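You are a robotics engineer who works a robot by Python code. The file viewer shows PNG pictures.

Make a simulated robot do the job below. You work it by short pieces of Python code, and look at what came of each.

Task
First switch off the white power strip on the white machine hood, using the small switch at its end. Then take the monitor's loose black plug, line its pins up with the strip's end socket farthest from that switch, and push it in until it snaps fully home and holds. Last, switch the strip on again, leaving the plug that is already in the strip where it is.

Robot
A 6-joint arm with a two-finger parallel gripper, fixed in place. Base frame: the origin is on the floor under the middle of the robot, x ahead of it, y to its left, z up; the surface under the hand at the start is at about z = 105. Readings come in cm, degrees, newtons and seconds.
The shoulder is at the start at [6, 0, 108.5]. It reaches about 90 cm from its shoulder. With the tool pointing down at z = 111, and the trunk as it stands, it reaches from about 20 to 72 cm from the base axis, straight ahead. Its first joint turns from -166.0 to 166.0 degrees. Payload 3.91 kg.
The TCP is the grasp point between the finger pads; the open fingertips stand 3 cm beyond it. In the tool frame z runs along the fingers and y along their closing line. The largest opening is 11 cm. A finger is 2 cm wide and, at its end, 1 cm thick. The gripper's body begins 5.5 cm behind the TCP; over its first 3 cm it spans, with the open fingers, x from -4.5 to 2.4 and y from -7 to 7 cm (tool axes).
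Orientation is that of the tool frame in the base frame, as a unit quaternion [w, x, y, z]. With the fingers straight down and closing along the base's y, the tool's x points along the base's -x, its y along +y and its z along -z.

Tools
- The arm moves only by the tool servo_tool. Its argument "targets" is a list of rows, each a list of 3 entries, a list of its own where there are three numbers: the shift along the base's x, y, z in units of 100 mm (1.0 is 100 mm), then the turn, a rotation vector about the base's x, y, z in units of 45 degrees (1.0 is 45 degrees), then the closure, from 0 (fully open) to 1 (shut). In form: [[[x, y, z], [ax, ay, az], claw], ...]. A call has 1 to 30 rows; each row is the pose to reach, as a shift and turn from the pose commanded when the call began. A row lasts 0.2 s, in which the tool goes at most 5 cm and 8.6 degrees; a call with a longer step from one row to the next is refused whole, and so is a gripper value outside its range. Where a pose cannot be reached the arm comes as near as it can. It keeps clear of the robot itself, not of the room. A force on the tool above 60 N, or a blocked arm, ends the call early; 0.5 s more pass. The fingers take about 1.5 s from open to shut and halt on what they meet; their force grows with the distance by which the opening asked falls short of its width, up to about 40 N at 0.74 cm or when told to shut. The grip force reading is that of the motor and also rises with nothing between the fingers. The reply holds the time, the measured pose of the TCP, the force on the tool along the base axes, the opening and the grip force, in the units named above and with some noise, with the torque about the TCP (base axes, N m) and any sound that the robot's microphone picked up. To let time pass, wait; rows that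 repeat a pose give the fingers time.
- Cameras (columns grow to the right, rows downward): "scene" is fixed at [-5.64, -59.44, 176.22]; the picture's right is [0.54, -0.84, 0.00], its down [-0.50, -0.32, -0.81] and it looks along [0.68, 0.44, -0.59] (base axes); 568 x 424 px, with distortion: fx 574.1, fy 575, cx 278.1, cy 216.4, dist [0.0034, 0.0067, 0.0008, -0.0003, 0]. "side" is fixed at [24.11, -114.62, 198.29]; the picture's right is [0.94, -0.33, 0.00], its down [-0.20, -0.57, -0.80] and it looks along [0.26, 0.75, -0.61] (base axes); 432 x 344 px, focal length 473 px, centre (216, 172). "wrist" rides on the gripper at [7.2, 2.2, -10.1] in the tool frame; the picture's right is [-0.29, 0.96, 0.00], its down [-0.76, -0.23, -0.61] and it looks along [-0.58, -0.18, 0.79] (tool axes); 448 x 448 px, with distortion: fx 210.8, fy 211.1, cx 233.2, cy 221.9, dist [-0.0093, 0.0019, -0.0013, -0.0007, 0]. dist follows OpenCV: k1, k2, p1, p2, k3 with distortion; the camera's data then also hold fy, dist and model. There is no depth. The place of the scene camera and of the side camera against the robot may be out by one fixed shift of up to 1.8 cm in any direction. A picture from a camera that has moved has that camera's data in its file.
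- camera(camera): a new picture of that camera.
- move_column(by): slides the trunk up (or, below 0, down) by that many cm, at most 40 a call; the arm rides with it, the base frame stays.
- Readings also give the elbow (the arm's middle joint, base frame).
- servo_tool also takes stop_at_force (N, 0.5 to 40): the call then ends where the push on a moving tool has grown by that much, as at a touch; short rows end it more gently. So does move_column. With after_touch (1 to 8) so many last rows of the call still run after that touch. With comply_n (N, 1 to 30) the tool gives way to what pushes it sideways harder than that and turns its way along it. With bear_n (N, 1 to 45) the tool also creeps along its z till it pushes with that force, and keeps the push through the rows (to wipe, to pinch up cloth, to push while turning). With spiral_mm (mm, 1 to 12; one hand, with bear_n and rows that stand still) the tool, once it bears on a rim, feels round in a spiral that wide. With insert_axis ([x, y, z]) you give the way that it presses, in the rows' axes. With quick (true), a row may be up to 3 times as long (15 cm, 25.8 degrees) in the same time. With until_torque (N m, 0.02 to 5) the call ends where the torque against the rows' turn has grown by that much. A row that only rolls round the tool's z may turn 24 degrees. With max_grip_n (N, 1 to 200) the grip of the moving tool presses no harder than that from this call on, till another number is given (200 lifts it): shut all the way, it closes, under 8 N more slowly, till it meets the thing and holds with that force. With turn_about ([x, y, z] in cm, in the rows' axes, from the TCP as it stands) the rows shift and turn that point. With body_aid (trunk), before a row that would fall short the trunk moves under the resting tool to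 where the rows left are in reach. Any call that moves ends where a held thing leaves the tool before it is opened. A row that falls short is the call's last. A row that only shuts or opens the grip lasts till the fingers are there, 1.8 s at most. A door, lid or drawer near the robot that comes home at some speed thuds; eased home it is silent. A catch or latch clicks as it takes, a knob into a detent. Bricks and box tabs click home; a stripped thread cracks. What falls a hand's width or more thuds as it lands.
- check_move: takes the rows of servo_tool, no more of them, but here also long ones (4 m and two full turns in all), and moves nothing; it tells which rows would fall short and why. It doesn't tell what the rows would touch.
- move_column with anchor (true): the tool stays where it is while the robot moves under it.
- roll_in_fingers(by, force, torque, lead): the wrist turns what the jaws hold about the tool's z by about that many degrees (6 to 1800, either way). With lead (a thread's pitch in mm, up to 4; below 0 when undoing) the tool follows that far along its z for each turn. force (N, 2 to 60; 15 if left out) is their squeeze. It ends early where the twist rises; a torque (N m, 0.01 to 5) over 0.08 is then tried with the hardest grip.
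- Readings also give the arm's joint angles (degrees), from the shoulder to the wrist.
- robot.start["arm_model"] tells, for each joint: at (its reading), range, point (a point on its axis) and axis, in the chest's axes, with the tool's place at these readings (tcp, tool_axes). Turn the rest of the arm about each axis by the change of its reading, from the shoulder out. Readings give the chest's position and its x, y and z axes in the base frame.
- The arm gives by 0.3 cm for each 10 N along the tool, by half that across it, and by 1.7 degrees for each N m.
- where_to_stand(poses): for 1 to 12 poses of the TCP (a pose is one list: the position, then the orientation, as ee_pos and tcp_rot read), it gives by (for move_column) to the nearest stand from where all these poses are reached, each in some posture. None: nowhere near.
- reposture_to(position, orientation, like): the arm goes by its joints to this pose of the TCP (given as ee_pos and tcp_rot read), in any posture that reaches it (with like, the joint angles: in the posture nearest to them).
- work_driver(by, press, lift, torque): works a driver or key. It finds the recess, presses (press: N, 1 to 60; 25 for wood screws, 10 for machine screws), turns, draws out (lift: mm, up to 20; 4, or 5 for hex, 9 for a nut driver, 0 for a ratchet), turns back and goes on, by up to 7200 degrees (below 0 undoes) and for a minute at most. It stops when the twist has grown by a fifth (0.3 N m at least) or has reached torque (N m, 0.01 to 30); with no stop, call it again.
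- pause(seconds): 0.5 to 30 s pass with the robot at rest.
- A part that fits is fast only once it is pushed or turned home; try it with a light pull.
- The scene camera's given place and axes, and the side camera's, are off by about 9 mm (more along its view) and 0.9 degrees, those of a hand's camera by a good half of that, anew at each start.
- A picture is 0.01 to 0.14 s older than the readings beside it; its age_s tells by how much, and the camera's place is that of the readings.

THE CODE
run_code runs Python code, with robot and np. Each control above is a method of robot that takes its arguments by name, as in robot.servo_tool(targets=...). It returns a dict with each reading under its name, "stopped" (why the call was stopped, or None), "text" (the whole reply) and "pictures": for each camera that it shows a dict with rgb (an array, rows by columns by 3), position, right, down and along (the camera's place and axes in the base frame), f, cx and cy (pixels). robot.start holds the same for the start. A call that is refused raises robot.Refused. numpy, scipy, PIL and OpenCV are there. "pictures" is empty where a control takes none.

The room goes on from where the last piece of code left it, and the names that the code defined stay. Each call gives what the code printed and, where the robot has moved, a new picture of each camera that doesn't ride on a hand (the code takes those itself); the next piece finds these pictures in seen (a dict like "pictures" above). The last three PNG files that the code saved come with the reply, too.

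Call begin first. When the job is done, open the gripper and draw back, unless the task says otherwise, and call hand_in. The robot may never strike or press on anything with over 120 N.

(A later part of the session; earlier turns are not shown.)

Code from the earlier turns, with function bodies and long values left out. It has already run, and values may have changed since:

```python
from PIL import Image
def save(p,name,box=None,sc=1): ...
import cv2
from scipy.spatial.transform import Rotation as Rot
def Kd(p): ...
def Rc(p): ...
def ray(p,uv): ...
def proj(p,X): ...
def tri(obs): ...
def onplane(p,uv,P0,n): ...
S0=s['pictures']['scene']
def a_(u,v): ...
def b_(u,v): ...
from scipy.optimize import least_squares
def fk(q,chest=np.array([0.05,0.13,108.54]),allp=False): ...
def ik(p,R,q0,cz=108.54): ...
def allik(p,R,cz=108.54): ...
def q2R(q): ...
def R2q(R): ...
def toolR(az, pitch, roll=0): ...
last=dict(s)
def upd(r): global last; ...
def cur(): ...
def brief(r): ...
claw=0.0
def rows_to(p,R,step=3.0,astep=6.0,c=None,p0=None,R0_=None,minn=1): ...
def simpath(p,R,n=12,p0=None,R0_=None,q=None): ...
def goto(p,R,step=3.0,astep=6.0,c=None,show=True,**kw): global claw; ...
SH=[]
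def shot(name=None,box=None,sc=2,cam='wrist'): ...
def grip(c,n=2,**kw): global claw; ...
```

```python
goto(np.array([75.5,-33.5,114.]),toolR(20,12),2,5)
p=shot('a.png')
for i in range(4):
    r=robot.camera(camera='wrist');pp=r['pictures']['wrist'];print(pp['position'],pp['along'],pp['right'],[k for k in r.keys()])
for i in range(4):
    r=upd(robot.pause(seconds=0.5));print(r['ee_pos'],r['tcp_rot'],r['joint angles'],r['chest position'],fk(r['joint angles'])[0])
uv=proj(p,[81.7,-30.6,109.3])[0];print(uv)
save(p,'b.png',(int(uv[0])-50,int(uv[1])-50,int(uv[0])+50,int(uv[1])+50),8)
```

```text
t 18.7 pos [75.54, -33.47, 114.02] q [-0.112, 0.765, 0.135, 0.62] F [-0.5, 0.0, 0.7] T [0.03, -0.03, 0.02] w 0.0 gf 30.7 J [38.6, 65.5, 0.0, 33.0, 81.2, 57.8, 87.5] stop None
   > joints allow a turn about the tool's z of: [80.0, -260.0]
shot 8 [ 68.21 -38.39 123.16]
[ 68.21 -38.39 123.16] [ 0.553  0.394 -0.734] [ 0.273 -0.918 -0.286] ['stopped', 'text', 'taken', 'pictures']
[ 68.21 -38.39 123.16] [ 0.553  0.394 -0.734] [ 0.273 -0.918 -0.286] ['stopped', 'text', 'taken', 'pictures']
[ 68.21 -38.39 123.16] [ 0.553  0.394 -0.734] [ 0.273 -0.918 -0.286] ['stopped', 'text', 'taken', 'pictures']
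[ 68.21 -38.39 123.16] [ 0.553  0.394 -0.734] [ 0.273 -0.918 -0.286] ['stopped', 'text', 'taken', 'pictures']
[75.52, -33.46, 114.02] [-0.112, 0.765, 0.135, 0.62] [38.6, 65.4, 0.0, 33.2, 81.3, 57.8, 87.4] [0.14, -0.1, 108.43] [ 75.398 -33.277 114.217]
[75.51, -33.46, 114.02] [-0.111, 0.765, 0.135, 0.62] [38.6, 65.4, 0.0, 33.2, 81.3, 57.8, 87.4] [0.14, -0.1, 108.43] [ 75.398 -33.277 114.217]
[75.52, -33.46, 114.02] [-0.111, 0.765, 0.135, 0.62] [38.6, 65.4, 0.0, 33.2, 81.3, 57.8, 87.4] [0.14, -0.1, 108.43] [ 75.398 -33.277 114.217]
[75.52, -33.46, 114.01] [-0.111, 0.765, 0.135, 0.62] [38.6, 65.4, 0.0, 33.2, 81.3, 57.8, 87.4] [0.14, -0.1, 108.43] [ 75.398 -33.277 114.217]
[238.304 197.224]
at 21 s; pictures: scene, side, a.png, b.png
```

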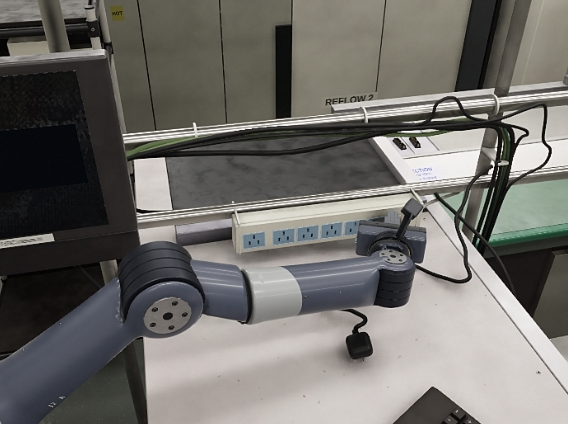

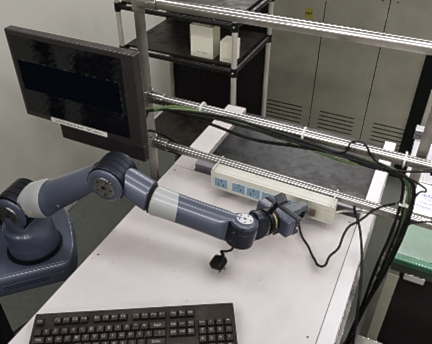

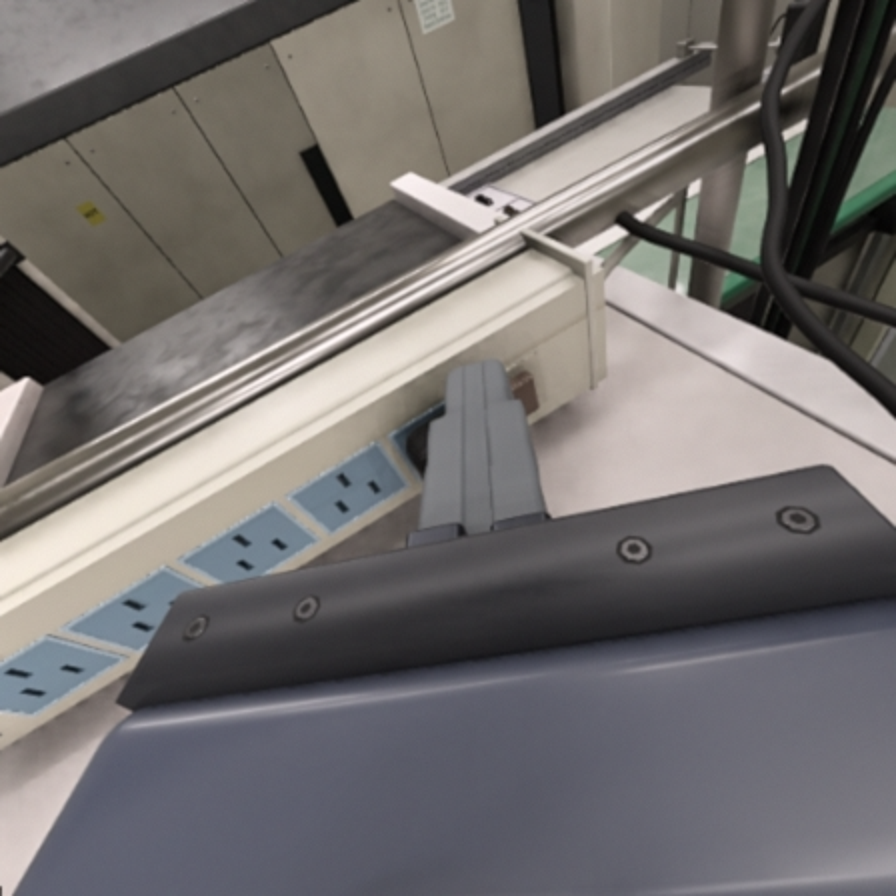

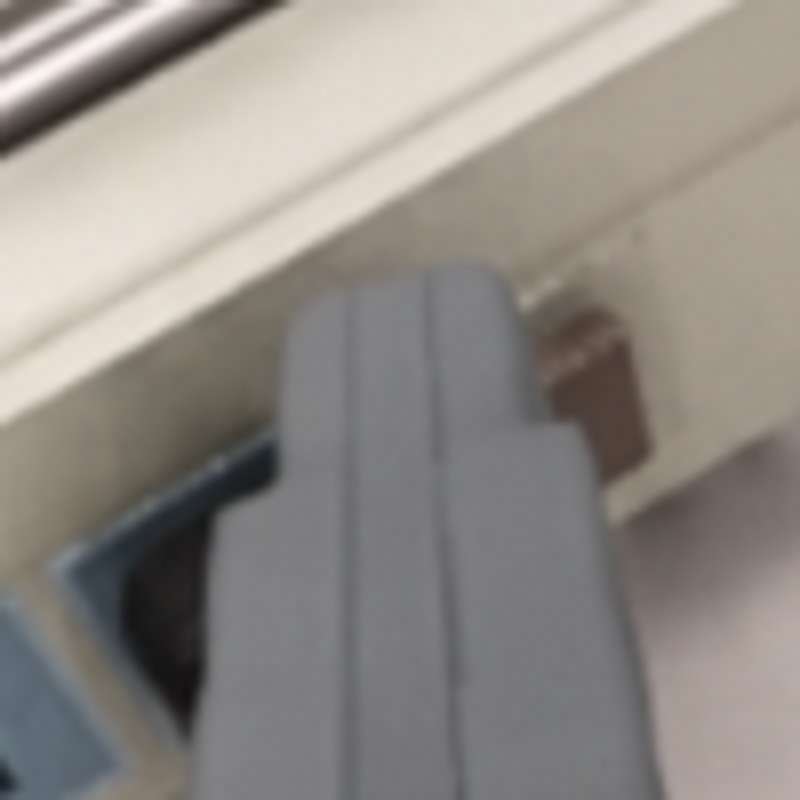

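```python
for i,p in enumerate(SH):
    print(i,p['R'].T@(p['position']-p['tcp']),np.degrees(Rot.from_matrix(p['R'].T@Rc(p)).as_rotvec()))
# holes, approximate pixel (2x pictures)
H={1:{'1e':(501,359),'1l':(493,374),'1r':(517,369),'2e':(592,337),'2l':(580,353),'2r':(605,346),'4e':(760,294),'4l':(739,313),'4r':(765,306),'5e':(851,272),'5l':(823,292),'5r':(851,285)},
2:{'1e':(502,336),'1l':(490,364),'1r':(525,355),'2e':(640,302),'2l':(618,332),'3e':(767,271),'3l':(737,305),'3r':(778,295),'4l':(864,274)},
3:{'1e':(514,371),'1l':(503,399),'1r':(535,385),'2e':(630,318),'2l':(614,350),'3e':(726,276),'3l':(704,309),'3r':(735,296),'4e':(819,235),'4l':(794,270),'4r':(824,257),'5l':(882,230)},
4:{'1e':(418,395),'1l':(426,413),'1r':(448,401),'2e':(513,339),'2l':(513,364),'2r':(543,346),'3e':(613,276),'3l':(607,309),'3r':(646,287),'4e':(749,194),'4l':(731,239),'4r':(783,210)},
5:{'1e':(366,324),'1l':(344,338),'1r':(377,348),'2e':(477,361),'2l':(452,373),'2r':(480,381),'3e':(555,388),'3l':(530,398),'3r':(555,405),'4e':(625,411),'4l':(599,420),'4r':(622,427)},
6:{'1e':(183,478),'1l':(189,495),'1r':(216,484),'3e':(373,402),'3l':(369,425),'3r':(399,413),'4e':(462,368),'4l':(455,391),'4r':(485,379),'5e':(555,331),'5l':(542,357),'5r':(573,345)},
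7:{'1e':(182,479),'1l':(188,496),'1r':(216,485),'2e':(285,438),'2l':(285,458),'2r':(314,446),'3e':(372,403),'3l':(368,425),'3r':(398,413),'5e':(554,332),'5l':(541,358),'5r':(572,346)},
8:{'5e':(344,480),'5l':(342,506),'5r':(374,488),'4e':(241,540),'4l':(245,565),'4r':(279,545),'3e':(134,604),'2e':(17,673),'2l':(33,692),'2r':(71,669)}}
def refine(p,uv,r=5):
    g=p['rgb'].astype(float).mean(2)
    u,v=uv
    for _ in range(3):
        ui,vi=int(round(u)),int(round(v))
        ys,xs=np.mgrid[max(vi-r-1,0):vi+r+2,max(ui-r-1,0):min(ui+r+2,g.shape[1])]
        a=g[ys,xs];m=(xs-u)**2+(ys-v)**2<=(r+.5)**2
        bg=np.percentile(a[m],70);lo=a[m].min()
        w=np.clip(bg-a-0.25*(bg-lo),0,None)*m
        u,v=(w*xs).sum()/w.sum(),(w*ys).sum()/w.sum()
    return np.array([u,v])
OBS=[]
for i,d in H.items():
    for k,uv in d.items():
        u0=np.array(uv)/2-.25;u1=refine(SH[i],u0,4 if i in(1,5) else 6)
        if np.linalg.norm(u1-u0)>1: print('moved',i,k,u0,u1)
        OBS.append((i,k,u1))
names=sorted(set(o[1] for o in OBS))
X0={}
for k in names:
    X0[k],e=tri([(SH[i],u) for i,kk,u in OBS if kk==k]);print(k,X0[k],e)
```

```text
0 [  7.278   2.203 -10.126] [-25.793 -34.994 102.584]
1 [  7.2     2.133 -10.169] [-25.7   -34.718 102.556]
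2 [  7.281   2.121 -10.129] [-25.805 -34.485 102.575]
3 [  7.222   2.169 -10.186] [-25.828 -34.731 102.631]
4 [  7.326   2.165 -10.093] [-25.728 -34.74  102.511]
5 [  7.11    2.164 -10.163] [-25.9   -35.011 102.37 ]
6 [  7.26    2.289 -10.161] [-25.592 -34.839 102.511]
7 [  7.296   2.015 -10.066] [-25.827 -34.573 102.418]
8 [  7.18    2.05  -10.282] [-25.944 -34.82  102.471]
moved 1 4l [369.25 156.25] [368.026 156.892]
moved 1 5r [425.25 142.25] [426.318 142.564]
1e [ 61.918 -13.033 111.341] [0.08, 0.06, 0.12, 0.06, 0.17, 0.07, 0.04]
1l [ 61.339 -12.44  110.067] [0.07, 0.05, 0.13, 0.06, 0.14, 0.03, 0.05]
1r [ 62.475 -13.562 110.02 ] [0.09, 0.05, 0.14, 0.05, 0.15, 0.04, 0.03]
2e [ 65.709 -17.038 111.32 ] [0.11, 0.06, 0.09, 0.1, 0.22, 0.09, 0.25]
2l [ 65.142 -16.444 110.039] [0.11, 0.06, 0.08, 0.09, 0.2, 0.09, 0.27]
2r [ 66.275 -17.524 109.981] [0.09, 0.1, 0.22, 0.09, 0.27]
3e [ 68.997 -20.296 111.193] [0.07, 0.06, 0.07, 0.24, 0.15, 0.08, 0.26]
3l [ 68.524 -19.648 109.867] [0.04, 0.11, 0.11, 0.19, 0.1, 0.05]
3r [ 69.662 -20.771 109.823] [0.04, 0.11, 0.12, 0.2, 0.11, 0.05]
4e [ 72.231 -23.508 111.071] [0.12, 0.07, 0.09, 0.31, 0.19, 0.22]
4l [ 71.66  -22.909 109.795] [0.12, 0.08, 0.08, 0.08, 0.27, 0.19, 0.24]
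4r [ 72.795 -24.042 109.753] [0.12, 0.07, 0.09, 0.28, 0.18, 0.23]
5e [ 75.558 -26.756 110.879] [0.11, 0.17, 0.12, 0.2]
5l [ 74.93  -26.199 109.654] [0.16, 0.04, 0.17, 0.12, 0.21]
5r [ 76.14  -27.286 109.521] [0.11, 0.17, 0.12, 0.2]
at 21 s; pictures: none, as the robot has not moved
```

```python
tn=np.mean([p['R'].T@(p['position']-p['tcp']) for p in SH],0)
Rn=Rot.from_matrix([p['R'].T@Rc(p) for p in SH]).mean().as_matrix()
print(tn)
Kw,dw=Kd(SH[0])
def toolpose(p,wc=0.5):
    # blend of tool reading and the camera reading
    Rcam=Rot.from_matrix(Rc(p)).as_matrix();R2=Rcam@Rn.T
    R=Rot.from_matrix([p['R'],R2]).mean([1-wc,wc]).as_matrix()
    t2=p['position']-R@tn
    return (1-wc)*p['tcp']+wc*t2,R
def pj(tc,Rcm,X):
    Xc=(np.atleast_2d(X)-tc)@Rcm
    return cv2.projectPoints(Xc,np.zeros(3),np.zeros(3),Kw,dw)[0][:,0]
OB=[o for o in OBS if not(o[0]==1 and o[1] in('4l','5r','5l','5e','4e','4r')) and not (o[0]==8 and o[1]=='3e') and not(o[0]==5 and o[1][0]=='4')]
def BA(OB,wc=0.5,sp=0.06,sr=0.15,extra=None):
    names=sorted(set(o[1] for o in OB));views=sorted(set(o[0] for o in OB))
    TP={i:toolpose(SH[i],wc) for i in views}
    X00={k:tri([(SH[i],u) for i,kk,u in OB if kk==k])[0] for k in names}
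    x0=np.r_[np.zeros(6),np.concatenate([X00[k] for k in names]),np.zeros(6*len(views))]
    def un(x):
        th=tn+x[:3];Rh=Rn@Rot.from_rotvec(np.radians(x[3:6])).as_matrix()
        X={k:x[6+3*j:9+3*j] for j,k in enumerate(names)}
        dv=x[6+3*len(names):].reshape(-1,6)
        return th,Rh,X,dv
    def f(x):
        th,Rh,X,dv=un(x);res=[]
        for j,i in enumerate(views):
            t,R=TP[i];t=t+dv[j,:3];R=Rot.from_rotvec(np.radians(dv[j,3:])).as_matrix()@R
            oo=[o for o in OB if o[0]==i]
            res.append(((pj(t+R@th,R@Rh,np.array([X[o[1]] for o in oo]))-np.array([o[2] for o in oo]))/0.25).ravel())
        res+= [dv[:,:3].ravel()/sp,dv[:,3:].ravel()/sr,x[:3]/0.4,x[3:6]/0.5]
        if extra: res.append(extra(th,Rh))
        return np.concatenate(res)
    r=least_squares(f,x0,loss='soft_l1',f_scale=2)
    C=np.linalg.inv(r.jac.T@r.jac)
    print('cost',r.cost,'he',r.x[:6],'sd',np.sqrt(np.diag(C))[:9])
    return un(r.x)
for wc in(0,1,0.5):
    th,Rh,X,dv=BA(OB,wc);print(wc,X['1e'],X['5e'],dv.std(0))
print(dv)
for k in X: print(k,X[k])
A=np.array(list(X.values()));c=A.mean(0);U,Sv,Vt=np.linalg.svd(A-c);print(Vt,Sv,np.degrees(np.arctan2(Vt[:,1],Vt[:,0])))
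```

```text
[  7.239   2.145 -10.153]
cost 11.478746367691429 he [ 0.142 -0.556 -0.113 -0.482  0.159 -0.074] sd [0.116 0.095 0.148 0.224 0.248 0.151 0.14  0.127 0.095]
0 [ 61.351 -12.809 111.41 ] [ 75.148 -26.434 110.935] [0.018 0.031 0.029 0.035 0.053 0.08 ]
cost 15.033031063352452 he [ 0.113 -0.472 -0.049 -0.319  0.4    0.171] sd [0.114 0.097 0.15  0.223 0.254 0.157 0.139 0.127 0.094]
1 [ 61.59  -12.907 111.39 ] [ 75.168 -26.61  111.019] [0.051 0.049 0.026 0.039 0.059 0.059]
cost 10.51228678814781 he [ 0.128 -0.52  -0.078 -0.406  0.262  0.031] sd [0.114 0.094 0.146 0.222 0.248 0.15  0.137 0.124 0.093]
0.5 [ 61.459 -12.849 111.401] [ 75.157 -26.505 110.973] [0.027 0.03  0.017 0.028 0.043 0.068]
[[ 0.036 -0.027  0.031 -0.019 -0.077 -0.046]
 [ 0.011 -0.003 -0.002  0.047  0.04  -0.015]
 [ 0.004  0.002 -0.01   0.008  0.025 -0.067]
 [ 0.001  0.011 -0.013 -0.03  -0.038  0.053]
 [-0.032 -0.017 -0.009  0.008  0.042 -0.048]
 [-0.037  0.075  0.023 -0.043 -0.051  0.154]
 [-0.02  -0.011 -0.019 -0.009  0.029 -0.012]
 [ 0.037 -0.02   0.     0.027  0.004 -0.026]]
1e [ 61.459 -12.849 111.401]
1l [ 60.872 -12.274 110.138]
1r [ 62.007 -13.385 110.086]
2e [ 65.364 -16.754 111.289]
2l [ 64.789 -16.166 110.001]
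2r [ 65.917 -17.293 109.979]
3e [ 68.637 -19.996 111.176]
3l [ 68.049 -19.413 109.905]
3r [ 69.185 -20.535 109.862]
4e [ 71.877 -23.243 111.086]
4l [ 71.296 -22.657 109.804]
4r [ 72.432 -23.791 109.773]
5e [ 75.157 -26.505 110.973]
5l [ 74.57  -25.922 109.692]
5r [ 75.715 -27.05  109.639]
[[ 0.708 -0.706 -0.023]
 [-0.014  0.018 -1.   ]
 [-0.706 -0.708 -0.003]] [26.375  2.368  0.02 ] [ -44.906  127.752 -134.91 ]
at 21 s; pictures: none, as the robot has not moved
```

```python
from PIL import ImageDraw
eu=Vt[0]*np.sign(Vt[0][0]);en=-Vt[2]*np.sign(-Vt[2][0]);ew=np.cross(eu,en)
print(eu,en,ew)
O=X['1e'].copy();FS=np.array([eu,en,ew]).T
def toS(p): return (np.array(p)-O)@FS
def frS(a): return O+FS@np.array(a,float)
def cal(p):
    t,R=toolpose(p);q=dict(p);Rm=R@Rh
    q['position']=t+R@th;q['right'],q['down'],q['along']=Rm.T
    return q
camT=dict(SH[0]);camT['position']=th;camT['right'],camT['down'],camT['along']=Rh.T
def overlay(p,pts,name,box,sc,cam=None,lines=()):
    im=Image.fromarray(p['rgb']).crop(box);im=im.resize((im.width*sc,im.height*sc),Image.BICUBIC);d=ImageDraw.Draw(im)
    cam=cal(p) if cam is None else cam
    T=lambda P:(proj(cam,P)+.5-np.array(box[:2]))*sc
    if len(pts):
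        for u,v in T(pts): d.ellipse((u-2,v-2,u+2,v+2),fill=(255,0,0))
    for L in lines: d.line([tuple(a) for a in T(L)],fill=(0,255,0))
    if name: im.save(name)
    return im
overlay(SH[8],np.array([[x,y,z] for x in(1,) for y in(-1,0,1) for z in(3,2,1,0,-1,-2,-3)]),'a.png',(190,160,290,280),7,camT)
goto(np.array([76.,-38.5,113.]),toolR(22,14),2,5)
p=shot()
def crop(p,P,h=40,sc=10,name=None):
    uv=proj(cal(p) if 'tcp' in p and p['f']<300 else p,P)[0];box=(int(uv[0])-h,int(uv[1])-h,int(uv[0])+h,int(uv[1])+h)
    im=Image.fromarray(p['rgb']).crop(box).resize((2*h*sc,2*h*sc),Image.BICUBIC);print('box',box,sc)
    if name: im.save(name)
    return im
SW=np.array([81.,-32.6,110.3])
crop(p,SW,40,10,'b.png');crop(SH[7],SW,40,10,'c.png')
```

```text
[ 0.708 -0.706 -0.023] [0.706 0.708 0.003] [ 0.014 -0.018  1.   ]
t 22.0 pos [75.98, -38.52, 113.0] q [-0.115, 0.775, 0.148, 0.604] F [-0.4, 0.2, 0.3] T [-0.02, -0.02, 0.0] w 0.0 gf 31.3 J [41.7, 79.0, 0.0, 6.3, 72.2, 65.6, 101.8] stop None
   > joints allow a turn about the tool's z of: [70.0, -270.0]
shot 9 [ 69.43 -43.57 122.46]
box (163, 147, 243, 227) 10
box (323, 97, 403, 177) 10
at 22 s; pictures: scene, side, a.png, b.png, c.png
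```

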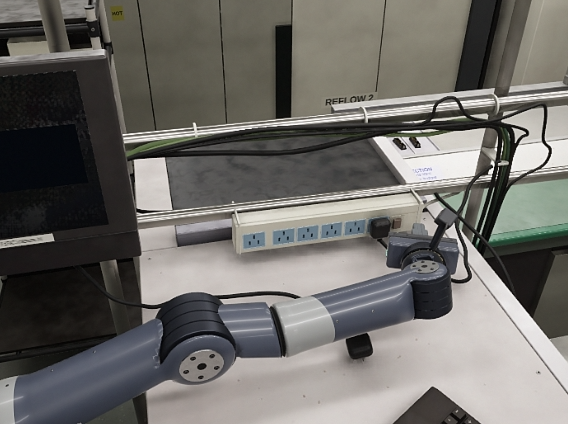

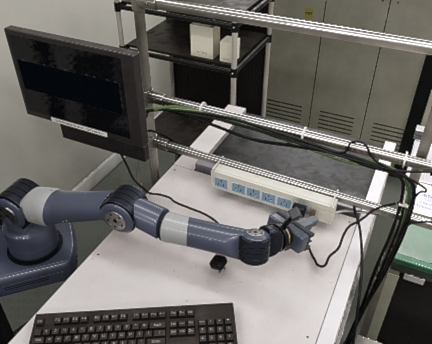

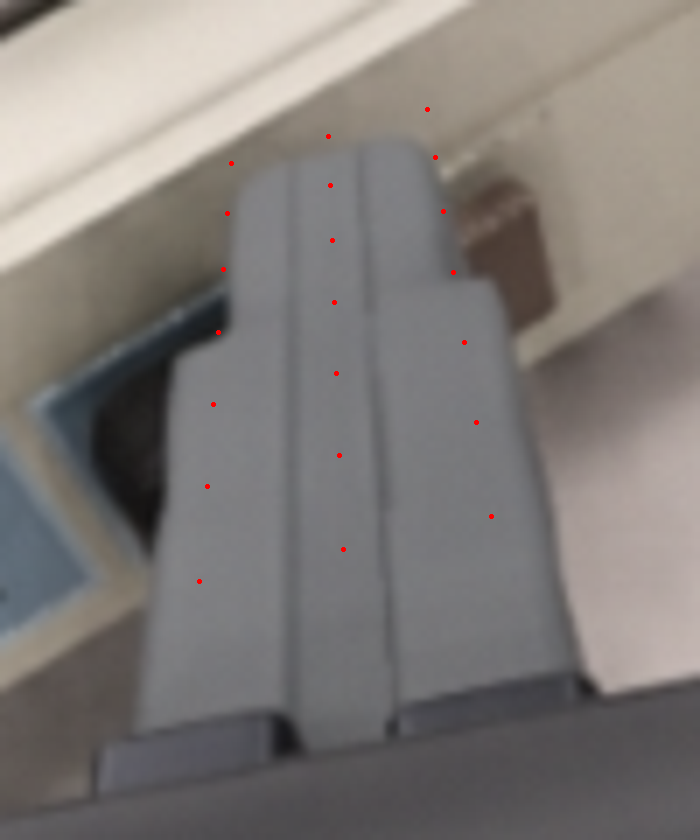

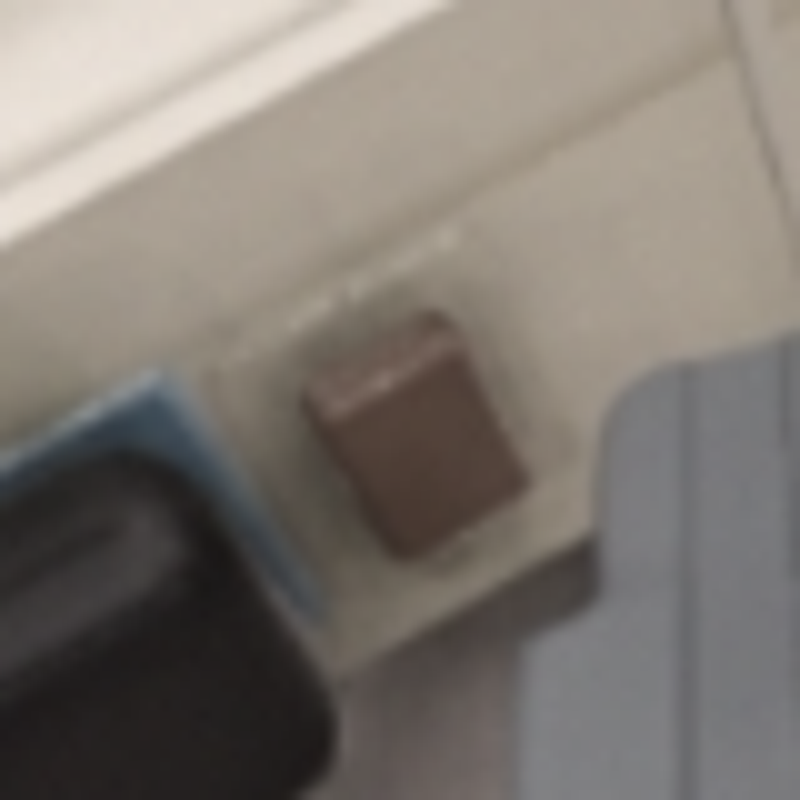

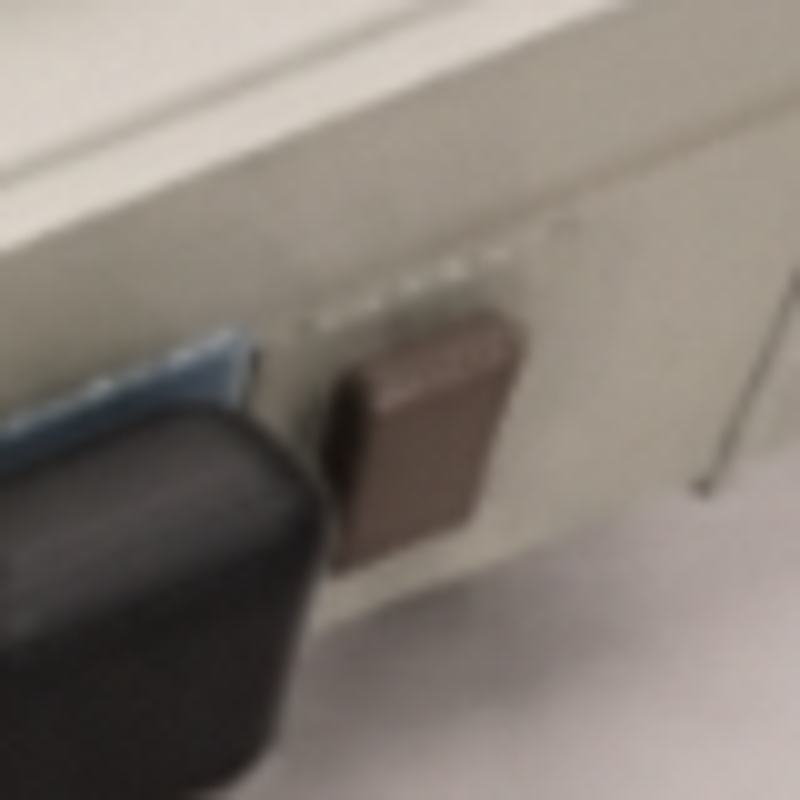

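```python
def calfix(p,keys,rad=6,verbose=True):
    # refine this view's pose on the socket holes
    q=cal(p);obs=[]
    for k in keys:
        u0=proj(q,X[k])[0]
        if not(8<u0[0]<440 and 8<u0[1]<440): continue
        u1=refine(p,u0,rad)
        if np.linalg.norm(u1-u0)<4: obs.append((k,u1,u0))
    t0=q['position'];Rm=Rc(q)
    def f(x):
        return np.r_[((pj(t0+x[:3],Rot.from_rotvec(np.radians(x[3:])).as_matrix()@Rm,np.array([X[o[0]] for o in obs]))-np.array([o[1] for o in obs]))/0.25).ravel(),x[:3]/0.05,x[3:]/0.1]
    r=least_squares(f,np.zeros(6),loss='soft_l1',f_scale=2)
    if verbose: print('fix',[(o[0],(o[1]-o[2]).round(1).tolist()) for o in obs],r.x,round(r.cost,1))
    q['position']=t0+r.x[:3];q['right'],q['down'],q['along']=(Rot.from_rotvec(np.radians(r.x[3:])).as_matrix()@Rm).T
    return q
c9=calfix(SH[9],['5e','5l','5r','4e','4l','4r']);c7=calfix(SH[7],['5e','5l','5r','3e','3l','3r','2e','2l','2r','1e','1l','1r']);c8=calfix(SH[8],['5e','5l','5r','4e','4l','4r'])
cb=lambda b,sc,uv:np.array(b[:2])+np.array(uv)/sc-.5
for n,(a,b,c) in {'fTL':((330,415),(372,410),None),'fTR':((465,345),(523,345),(628,335)),'BL':((405,562),(335,578),None),'BR':((530,485),(470,520),(655,452)),'bTL':((303,380),(345,370),None),'bTR':((435,310),(495,308),(600,305)),'blueTR':((160,372),(245,330),None),'plugTR':((170,560),(265,515),None)}.items():
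    ob=[(c9,cb((163,147),10,a)),(c7,cb((323,97),10,b))]
    if c: ob.append((c8,cb((188,147),8,c)))
    P,e=tri(ob);print(n,P,toS(P),e)
print(toS(X['5e']),toS(X['1l']),toS(X['1r']))
save(SH[9],'a.png',None,2)
```

```text
fix [('5e', [0.3, -0.9]), ('5l', [0.1, -0.9]), ('5r', [-0.0, -0.9]), ('4e', [0.5, -1.0]), ('4l', [0.5, -1.0]), ('4r', [0.3, -1.0])] [-0.054 -0.025 -0.004 -0.007  0.069  0.048] 1.9
fix [('5e', [-0.1, -0.4]), ('5l', [-0.1, -0.4]), ('5r', [-0.0, -0.3]), ('3e', [-0.1, -0.4]), ('3l', [-0.1, -0.3]), ('3r', [-0.1, -0.3]), ('2e', [0.1, -0.3]), ('2l', [-0.1, -0.3]), ('2r', [-0.2, -0.4]), ('1e', [-0.0, -0.2]), ('1l', [-0.2, -0.4]), ('1r', [0.1, -0.2])] [-0.014 -0.008 -0.014 -0.013  0.032 -0.008] 1.3
fix [('5e', [-0.4, 0.4]), ('5l', [-0.3, 0.5]), ('5r', [-0.4, 0.3]), ('4e', [-0.5, 0.4]), ('4l', [-0.4, 0.4]), ('4r', [-0.3, 0.5])] [ 0.03  -0.009 -0.001 -0.01  -0.029 -0.028] 0.5
fTL [ 80.266 -32.336 110.798] [27.084 -0.526  0.012] [0.02, 0.02]
fTR [ 81.21  -33.334 110.8  ] [28.457 -0.566  0.044] [0.02, 0.03, 0.01]
BL [ 80.074 -32.396 109.024] [27.03  -0.708 -1.764] [0.01, 0.01]
BR [ 81.142 -33.34  108.975] [28.454 -0.622 -1.781] [0.01, 0.01, 0.01]
bTL [ 80.52  -32.024 110.985] [27.04  -0.124  0.197] [0.02, 0.02]
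bTR [ 81.442 -33.02  111.005] [28.395 -0.178  0.248] [0.02, 0.01, 0.02]
blueTR [ 79.851 -31.235 111.783] [25.991 -0.036  0.97 ] [0.01, 0.01]
plugTR [ 78.181 -31.888 111.26 ] [25.281 -1.678  0.436] [0.01, 0.01]
[19.347 -0.002  0.01 ] [-0.792 -0.011 -1.282] [ 0.796  0.004 -1.297]
at 22 s; pictures: a.png
```

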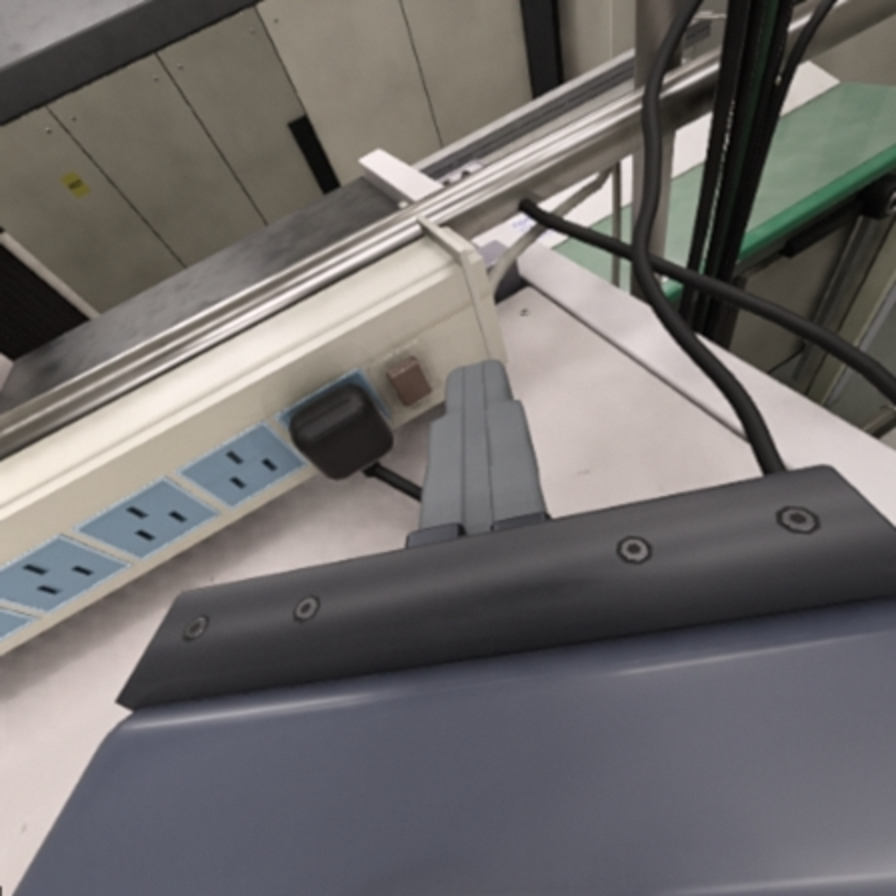

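```python
Rsw=toolR(20,20);CORN=np.array([0.9,-0.9,3.0])
def swpose(u,n,w): return frS([u,n,w])-Rsw@CORN
def corner():
    p,R=cur();return toS(p+R@CORN)
print(allik(swpose(27.65,0,-1.35),Rsw))
goto(swpose(27.65,-4.0,0.5),Rsw,2,5)
goto(swpose(27.65,-2.1,-1.35),Rsw,1,5)
print(corner())
p=shot('a.png')
def rel(d,n=1,hold=1,rv=(0,0,0),show=False,**kw):
    d=np.array(d,float);rv=np.array(rv,float)
    rows=[[list(map(float,d*k/n/10)),list(map(float,rv*k/n/45)),float(claw)] for k in range(1,n+1)]
    r=upd(robot.servo_tool(targets=rows+[rows[-1]]*hold,**kw))
    if show: brief(r)
    return r
def extra(r):
    known=('clock','ee_pos','tcp_rot','wrist_force','torque','grip_width','grip_force','joint angles','elbow','trunk','chest','joints allow')
    return [l for l in r['text'].split('\n') if not l.startswith(known)]
print(last.keys())
```

```text
[array([  37.066,   75.358,    0.   ,   16.401, -112.448,  -58.591,  -79.417]), array([ 37.08 ,  75.412,   0.   ,  16.312,  67.529,  58.618, 100.618])]
t 22.7 pos [75.55, -37.08, 111.3] q [-0.1, 0.805, 0.145, 0.567] F [0.1, -0.2, 0.7] T [-0.01, 0.0, -0.03] w 0.0 gf 30.8 J [40.4, 73.2, 0.0, 17.6, 68.1, 62.2, 99.7] stop None
   > joints allow a turn about the tool's z of: [70.0, -270.0]
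t 23.8 pos [77.04, -35.67, 109.75] q [-0.101, 0.808, 0.142, 0.563] F [-0.1, 0.2, -0.4] T [0.02, -0.02, 0.02] w 0.0 gf 31.3 J [38.7, 74.2, 0.0, 18.1, 68.0, 60.1, 99.5] stop None
   > joints allow a turn about the tool's z of: [70.0, -270.0]
[27.687 -1.954 -1.209]
shot 10 [ 71.14 -40.14 119.95]
dict_keys(['stopped', 'text', 'clock', 'ee_pos', 'tcp_rot', 'wrist_force', 'torque', 'grip_width', 'grip_force', 'joint angles', 'elbow', "joints allow a turn about the tool's z of", 'trunk travel left (down, up)', 'chest position', 'chest axes', 'pictures'])
at 24 s; pictures: scene, side, a.png
```

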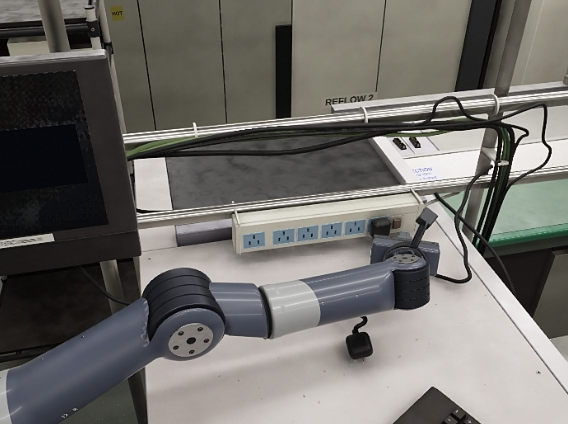

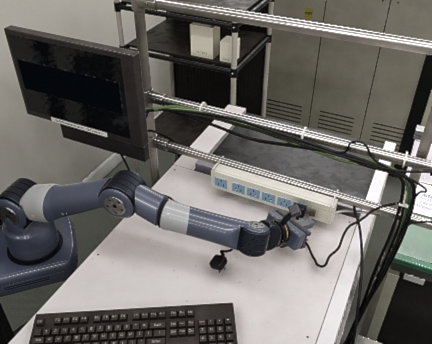

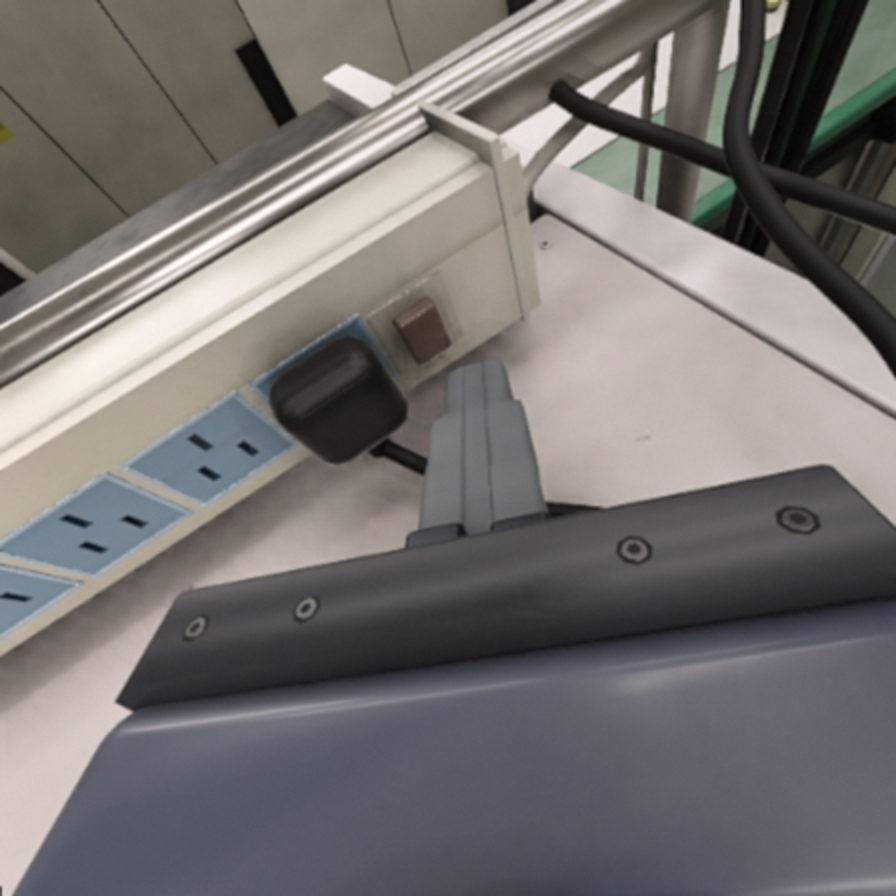

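```python
c10=calfix(SH[10],['5e','5l','5r','4e','4l','4r'],7)
def vis_tool(c):
    R=Rc(c)@Rh.T;return c['position']-R@th,R
t,R=vis_tool(c10);print('vis corner',toS(t+R@CORN))
crop(SH[10],frS([27.75,-.5,-.8]),30,12,'a.png')
def mf(r):
    return np.array(r.get('mean force',r['wrist_force']))
r=rel(en*0.9+ew*(-0.1),3,2);print(corner(),mf(r)@FS,extra(r))
for i in range(12):
    r=rel(en*0.06,1,3);F=mf(r)@FS;print(corner(),F,extra(r))
    if F[1]<-0.8: break
p=shot();crop(p,frS([27.75,-.5,-.8]),30,12,'b.png')
```

```text
fix [('5e', [-1.6, -1.0]), ('5l', [-1.4, -0.9]), ('5r', [-1.6, -1.0]), ('4e', [-1.3, -0.7]), ('4l', [-1.3, -0.7]), ('4r', [-1.1, -0.7])] [-0.021 -0.082 -0.047 -0.025  0.097 -0.043] 4.2
vis corner [27.713 -2.061 -1.313]
box (183, 137, 243, 197) 12
[27.707 -1.163 -1.411] [ 0.18   0.318 -0.137] ['mean force: [0.35, 0.1, -0.14]']
[27.786 -1.119 -1.353] [-0.153  0.071 -0.104] ['mean force: [-0.06, 0.16, -0.1]']
[27.722 -1.007 -1.401] [0.183 0.113 0.034] ['mean force: [0.21, -0.05, 0.03]']
[27.729 -1.014 -1.401] [ 0.12  -0.013  0.323] ['mean force: [0.08, -0.1, 0.32]']
[27.724 -1.013 -1.395] [-0.206  0.092  0.065] ['mean force: [-0.08, 0.21, 0.07]']
[27.674 -0.893 -1.357] [-0.256  0.001  0.074] ['mean force: [-0.18, 0.18, 0.08]']
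[27.674 -0.907 -1.357] [-0.028 -0.148  0.31 ] ['mean force: [-0.12, -0.09, 0.31]']
[27.75  -0.809 -1.401] [-0.082  0.07  -0.122] ['mean force: [-0.01, 0.11, -0.12]']
[27.668 -0.744 -1.427] [-0.009 -0.375  0.081] ['mean force: [-0.27, -0.26, 0.08]']
[27.673 -0.745 -1.423] [ 0.067 -0.121 -0.158] ['mean force: [-0.04, -0.13, -0.16]']
[27.762 -0.696 -1.281] [ 0.757 -1.047  0.23 ] ['mean force: [-0.2, -1.28, 0.21]']
shot 11 [ 72.02 -39.27 119.77]
box (190, 145, 250, 205) 12
at 34 s; pictures: scene, side, a.png, b.png
```

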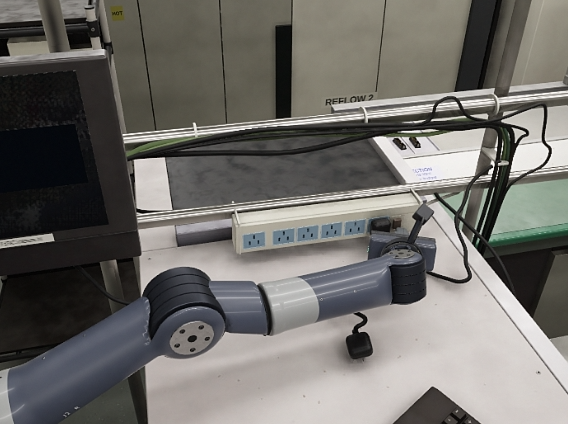

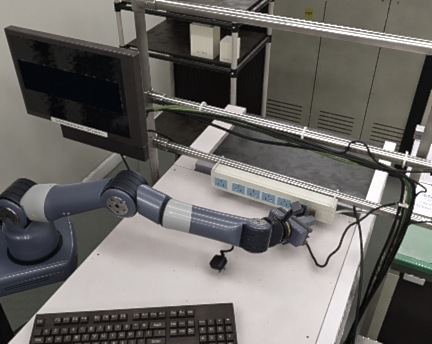

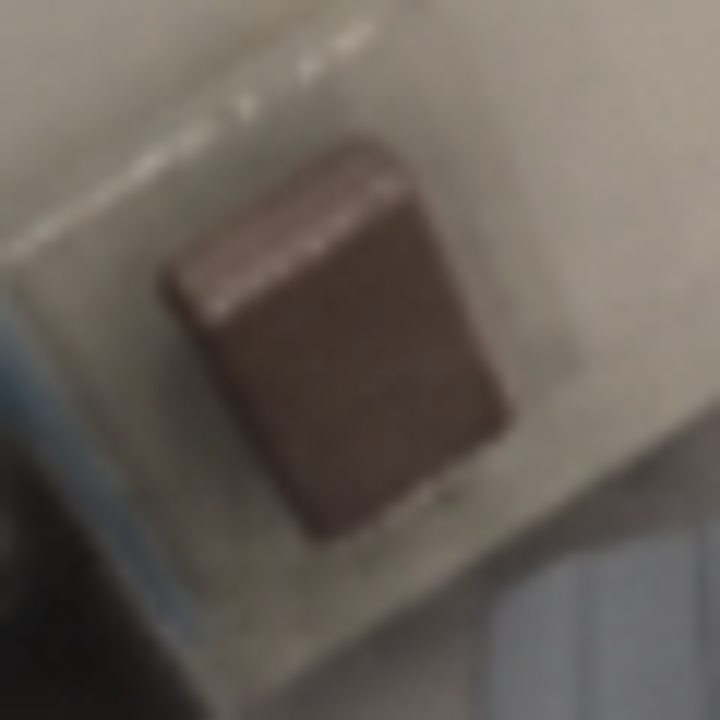

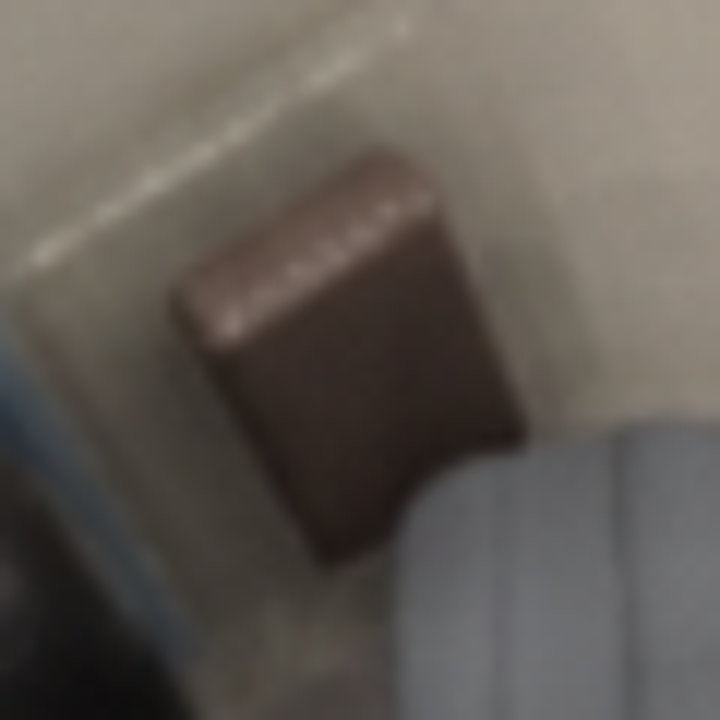

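```python
prev=-1.0
for i in range(12):
    r=rel(en*0.06,1,3);F=mf(r)@FS;ex=[e for e in extra(r) if not e.startswith('mean force')];print(corner(),F,ex)
    if F[1]<-8 or ex or F[1]>prev+1.2: break
    prev=F[1]
p=shot();crop(p,frS([27.75,-.5,-.8]),30,12,'b.png')
```

```text
[27.767 -0.626 -1.279] [ 1.257 -2.263  0.545] []
[27.767 -0.626 -1.279] [ 0.757 -2.304  0.764] []
[27.653 -0.56  -1.368] [-1.451 -2.664 -0.145] []
[27.656 -0.527 -1.372] [ 0.716 -3.153  0.666] ['heard: click']
shot 12 [ 72.22 -39.12 119.94]
box (192, 147, 252, 207) 12
at 38 s; pictures: scene, side, b.png
```

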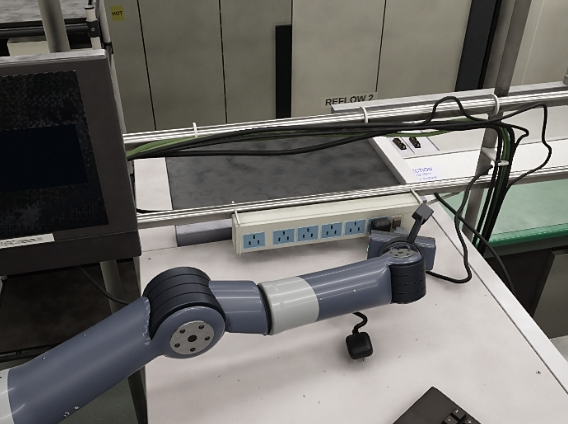

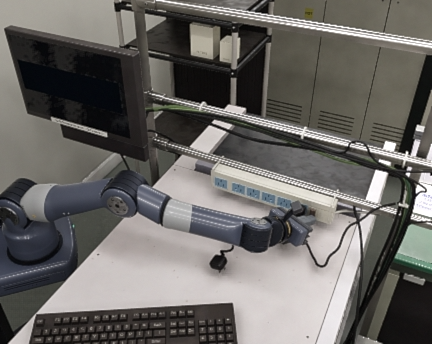

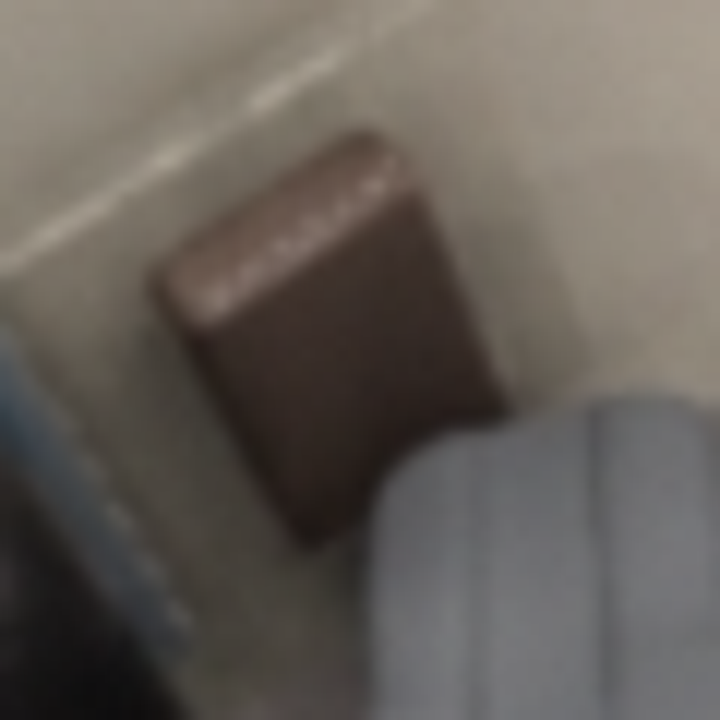

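```python
for i in range(8):
    r=rel(en*0.06,1,3);F=mf(r)@FS;ex=[e for e in extra(r) if not e.startswith('mean force')];print(corner(),F,ex)
    if F[1]<-5.5: break
p=shot();crop(p,frS([27.75,-.5,-.8]),30,12,'a.png')
for i in range(3):
    r=rel(-en*0.15,1,3);F=mf(r)@FS;ex=[e for e in extra(r) if not e.startswith('mean force')];print(corner(),F,ex)
goto(SH[10]['tcp'],Rsw,1,5)
p=shot();
a=crop(SH[10],frS([27.75,-.5,-.8]),25,10);b=crop(p,frS([27.75,-.5,-.8]),25,10)
def side(ims,name):
    im=Image.new('RGB',(sum(i.width for i in ims),max(i.height for i in ims)));x=0
    for i in ims: im.paste(i,(x,0));x+=i.width
    im.save(name)
side([a,b],'b.png')
```

```text
[27.656 -0.527 -1.372] [ 0.548 -3.048  0.271] []
[27.672 -0.442 -1.432] [ 1.023 -3.359  0.523] []
[27.622 -0.336 -1.443] [ 0.269 -4.186  0.328] []
[27.622 -0.336 -1.443] [-0.064 -4.051  0.38 ] []
[27.623 -0.279 -1.444] [ 0.215 -4.539  0.178] []
[27.623 -0.265 -1.444] [-0.105 -5.035 -0.068] []
[27.739 -0.215 -1.483] [-0.762 -6.809 -0.237] []
shot 13 [ 72.43 -38.99 119.77]
box (193, 149, 253, 209) 12
[27.726 -0.255 -1.48 ] [-1.705 -4.175  0.344] []
[27.654 -0.425 -1.421] [-1.57  -3.857  0.336] []
[27.696 -0.674 -1.37 ] [-0.554 -2.551  0.245] []
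t 47.6 pos [77.41, -35.42, 109.78] q [-0.099, 0.807, 0.144, 0.565] F [-0.1, -0.6, -0.8] T [0.02, -0.02, 0.0] w 0.0 gf 30.9 J [38.4, 74.2, 0.0, 18.0, 68.0, 59.7, 99.2] stop None
   > joints allow a turn about the tool's z of: [70.0, -270.0]
shot 14 [ 71.26 -39.87 120.04]
box (188, 142, 238, 192) 10
box (191, 145, 241, 195) 10
at 48 s; pictures: scene, side, a.png, b.png
```

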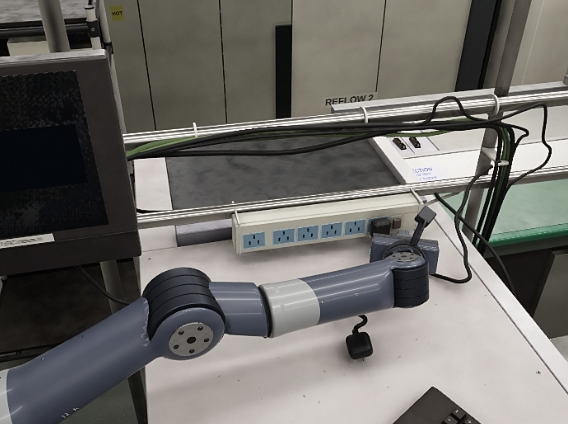

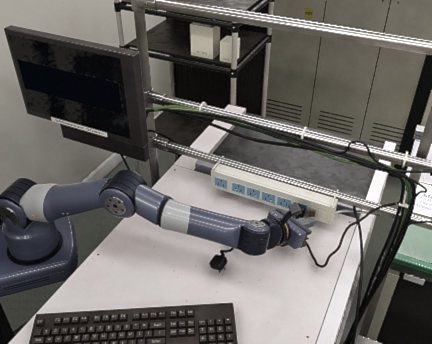

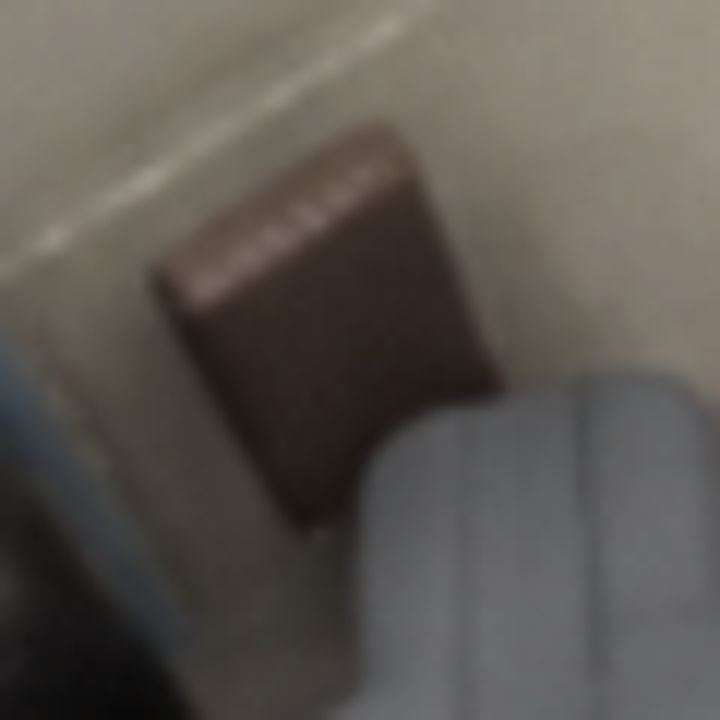

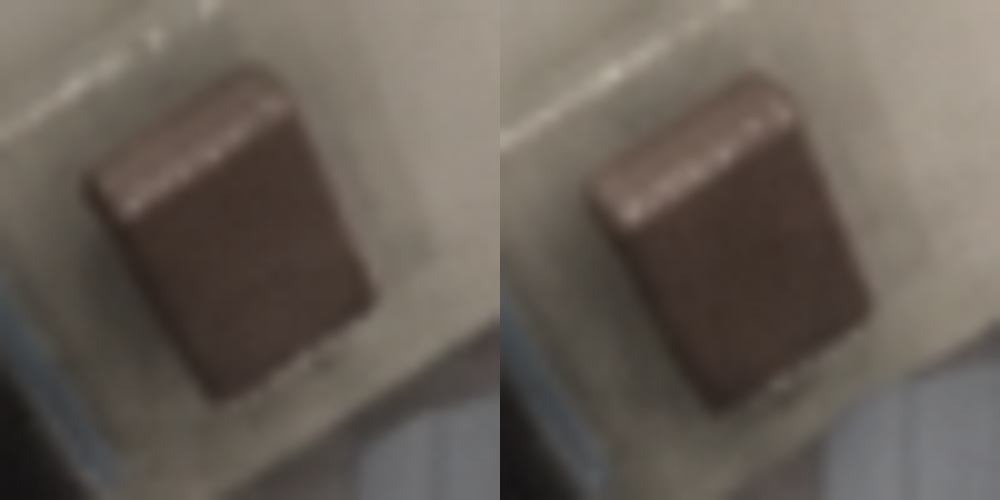

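```python
goto(swpose(27.0,-5.0,2.5),Rsw,2,5,show=False);print(extra(last))
goto(SH[7]['tcp'],toolR(35,18),3,5)
p=shot()
P=frS([27.75,-.5,-.8])
side([crop(SH[7],P,25,10),crop(p,P,25,10)],'a.png')
sc=robot.camera(camera='scene')['pictures']['scene']
def cropb(p,box,sc):
    im=Image.fromarray(p['rgb']).crop(box);return im.resize((im.width*sc,im.height*sc),Image.BICUBIC)
side([cropb(S0,(370,195,430,245),8),cropb(sc,(370,195,430,245),8)],'b.png')
for q in(SH[7],p):
    u,v=proj(cal(q),frS([27.75,-.6,-.8]))[0].round().astype(int);u2,v2=proj(cal(q),frS([30.2,0,-.8]))[0].round().astype(int)
    print(q['rgb'][v-2:v+3,u-2:u+3].reshape(-1,3).mean(0),q['rgb'][v2-2:v2+3,u2-2:u2+3].reshape(-1,3).mean(0))
```

```text
[]
t 50.4 pos [67.11, -28.27, 114.95] q [-0.174, 0.773, 0.24, 0.561] F [0.1, 0.5, -1.1] T [0.02, 0.0, 0.0] w 0.0 gf 30.9 J [41.1, 54.1, 0.0, 49.8, 75.2, 72.3, 80.7] stop None
   > joints allow a turn about the tool's z of: [90.0, -250.0]
shot 15 [ 62.1 -34.2 124.9]
box (339, 117, 389, 167) 10
box (336, 116, 386, 166) 10
[85.84 70.96 62.52] [163.24 153.72 140.72]
[81.76 66.72 59.44] [154.8  145.44 132.88]
at 50 s; pictures: scene, side, a.png, b.png
```

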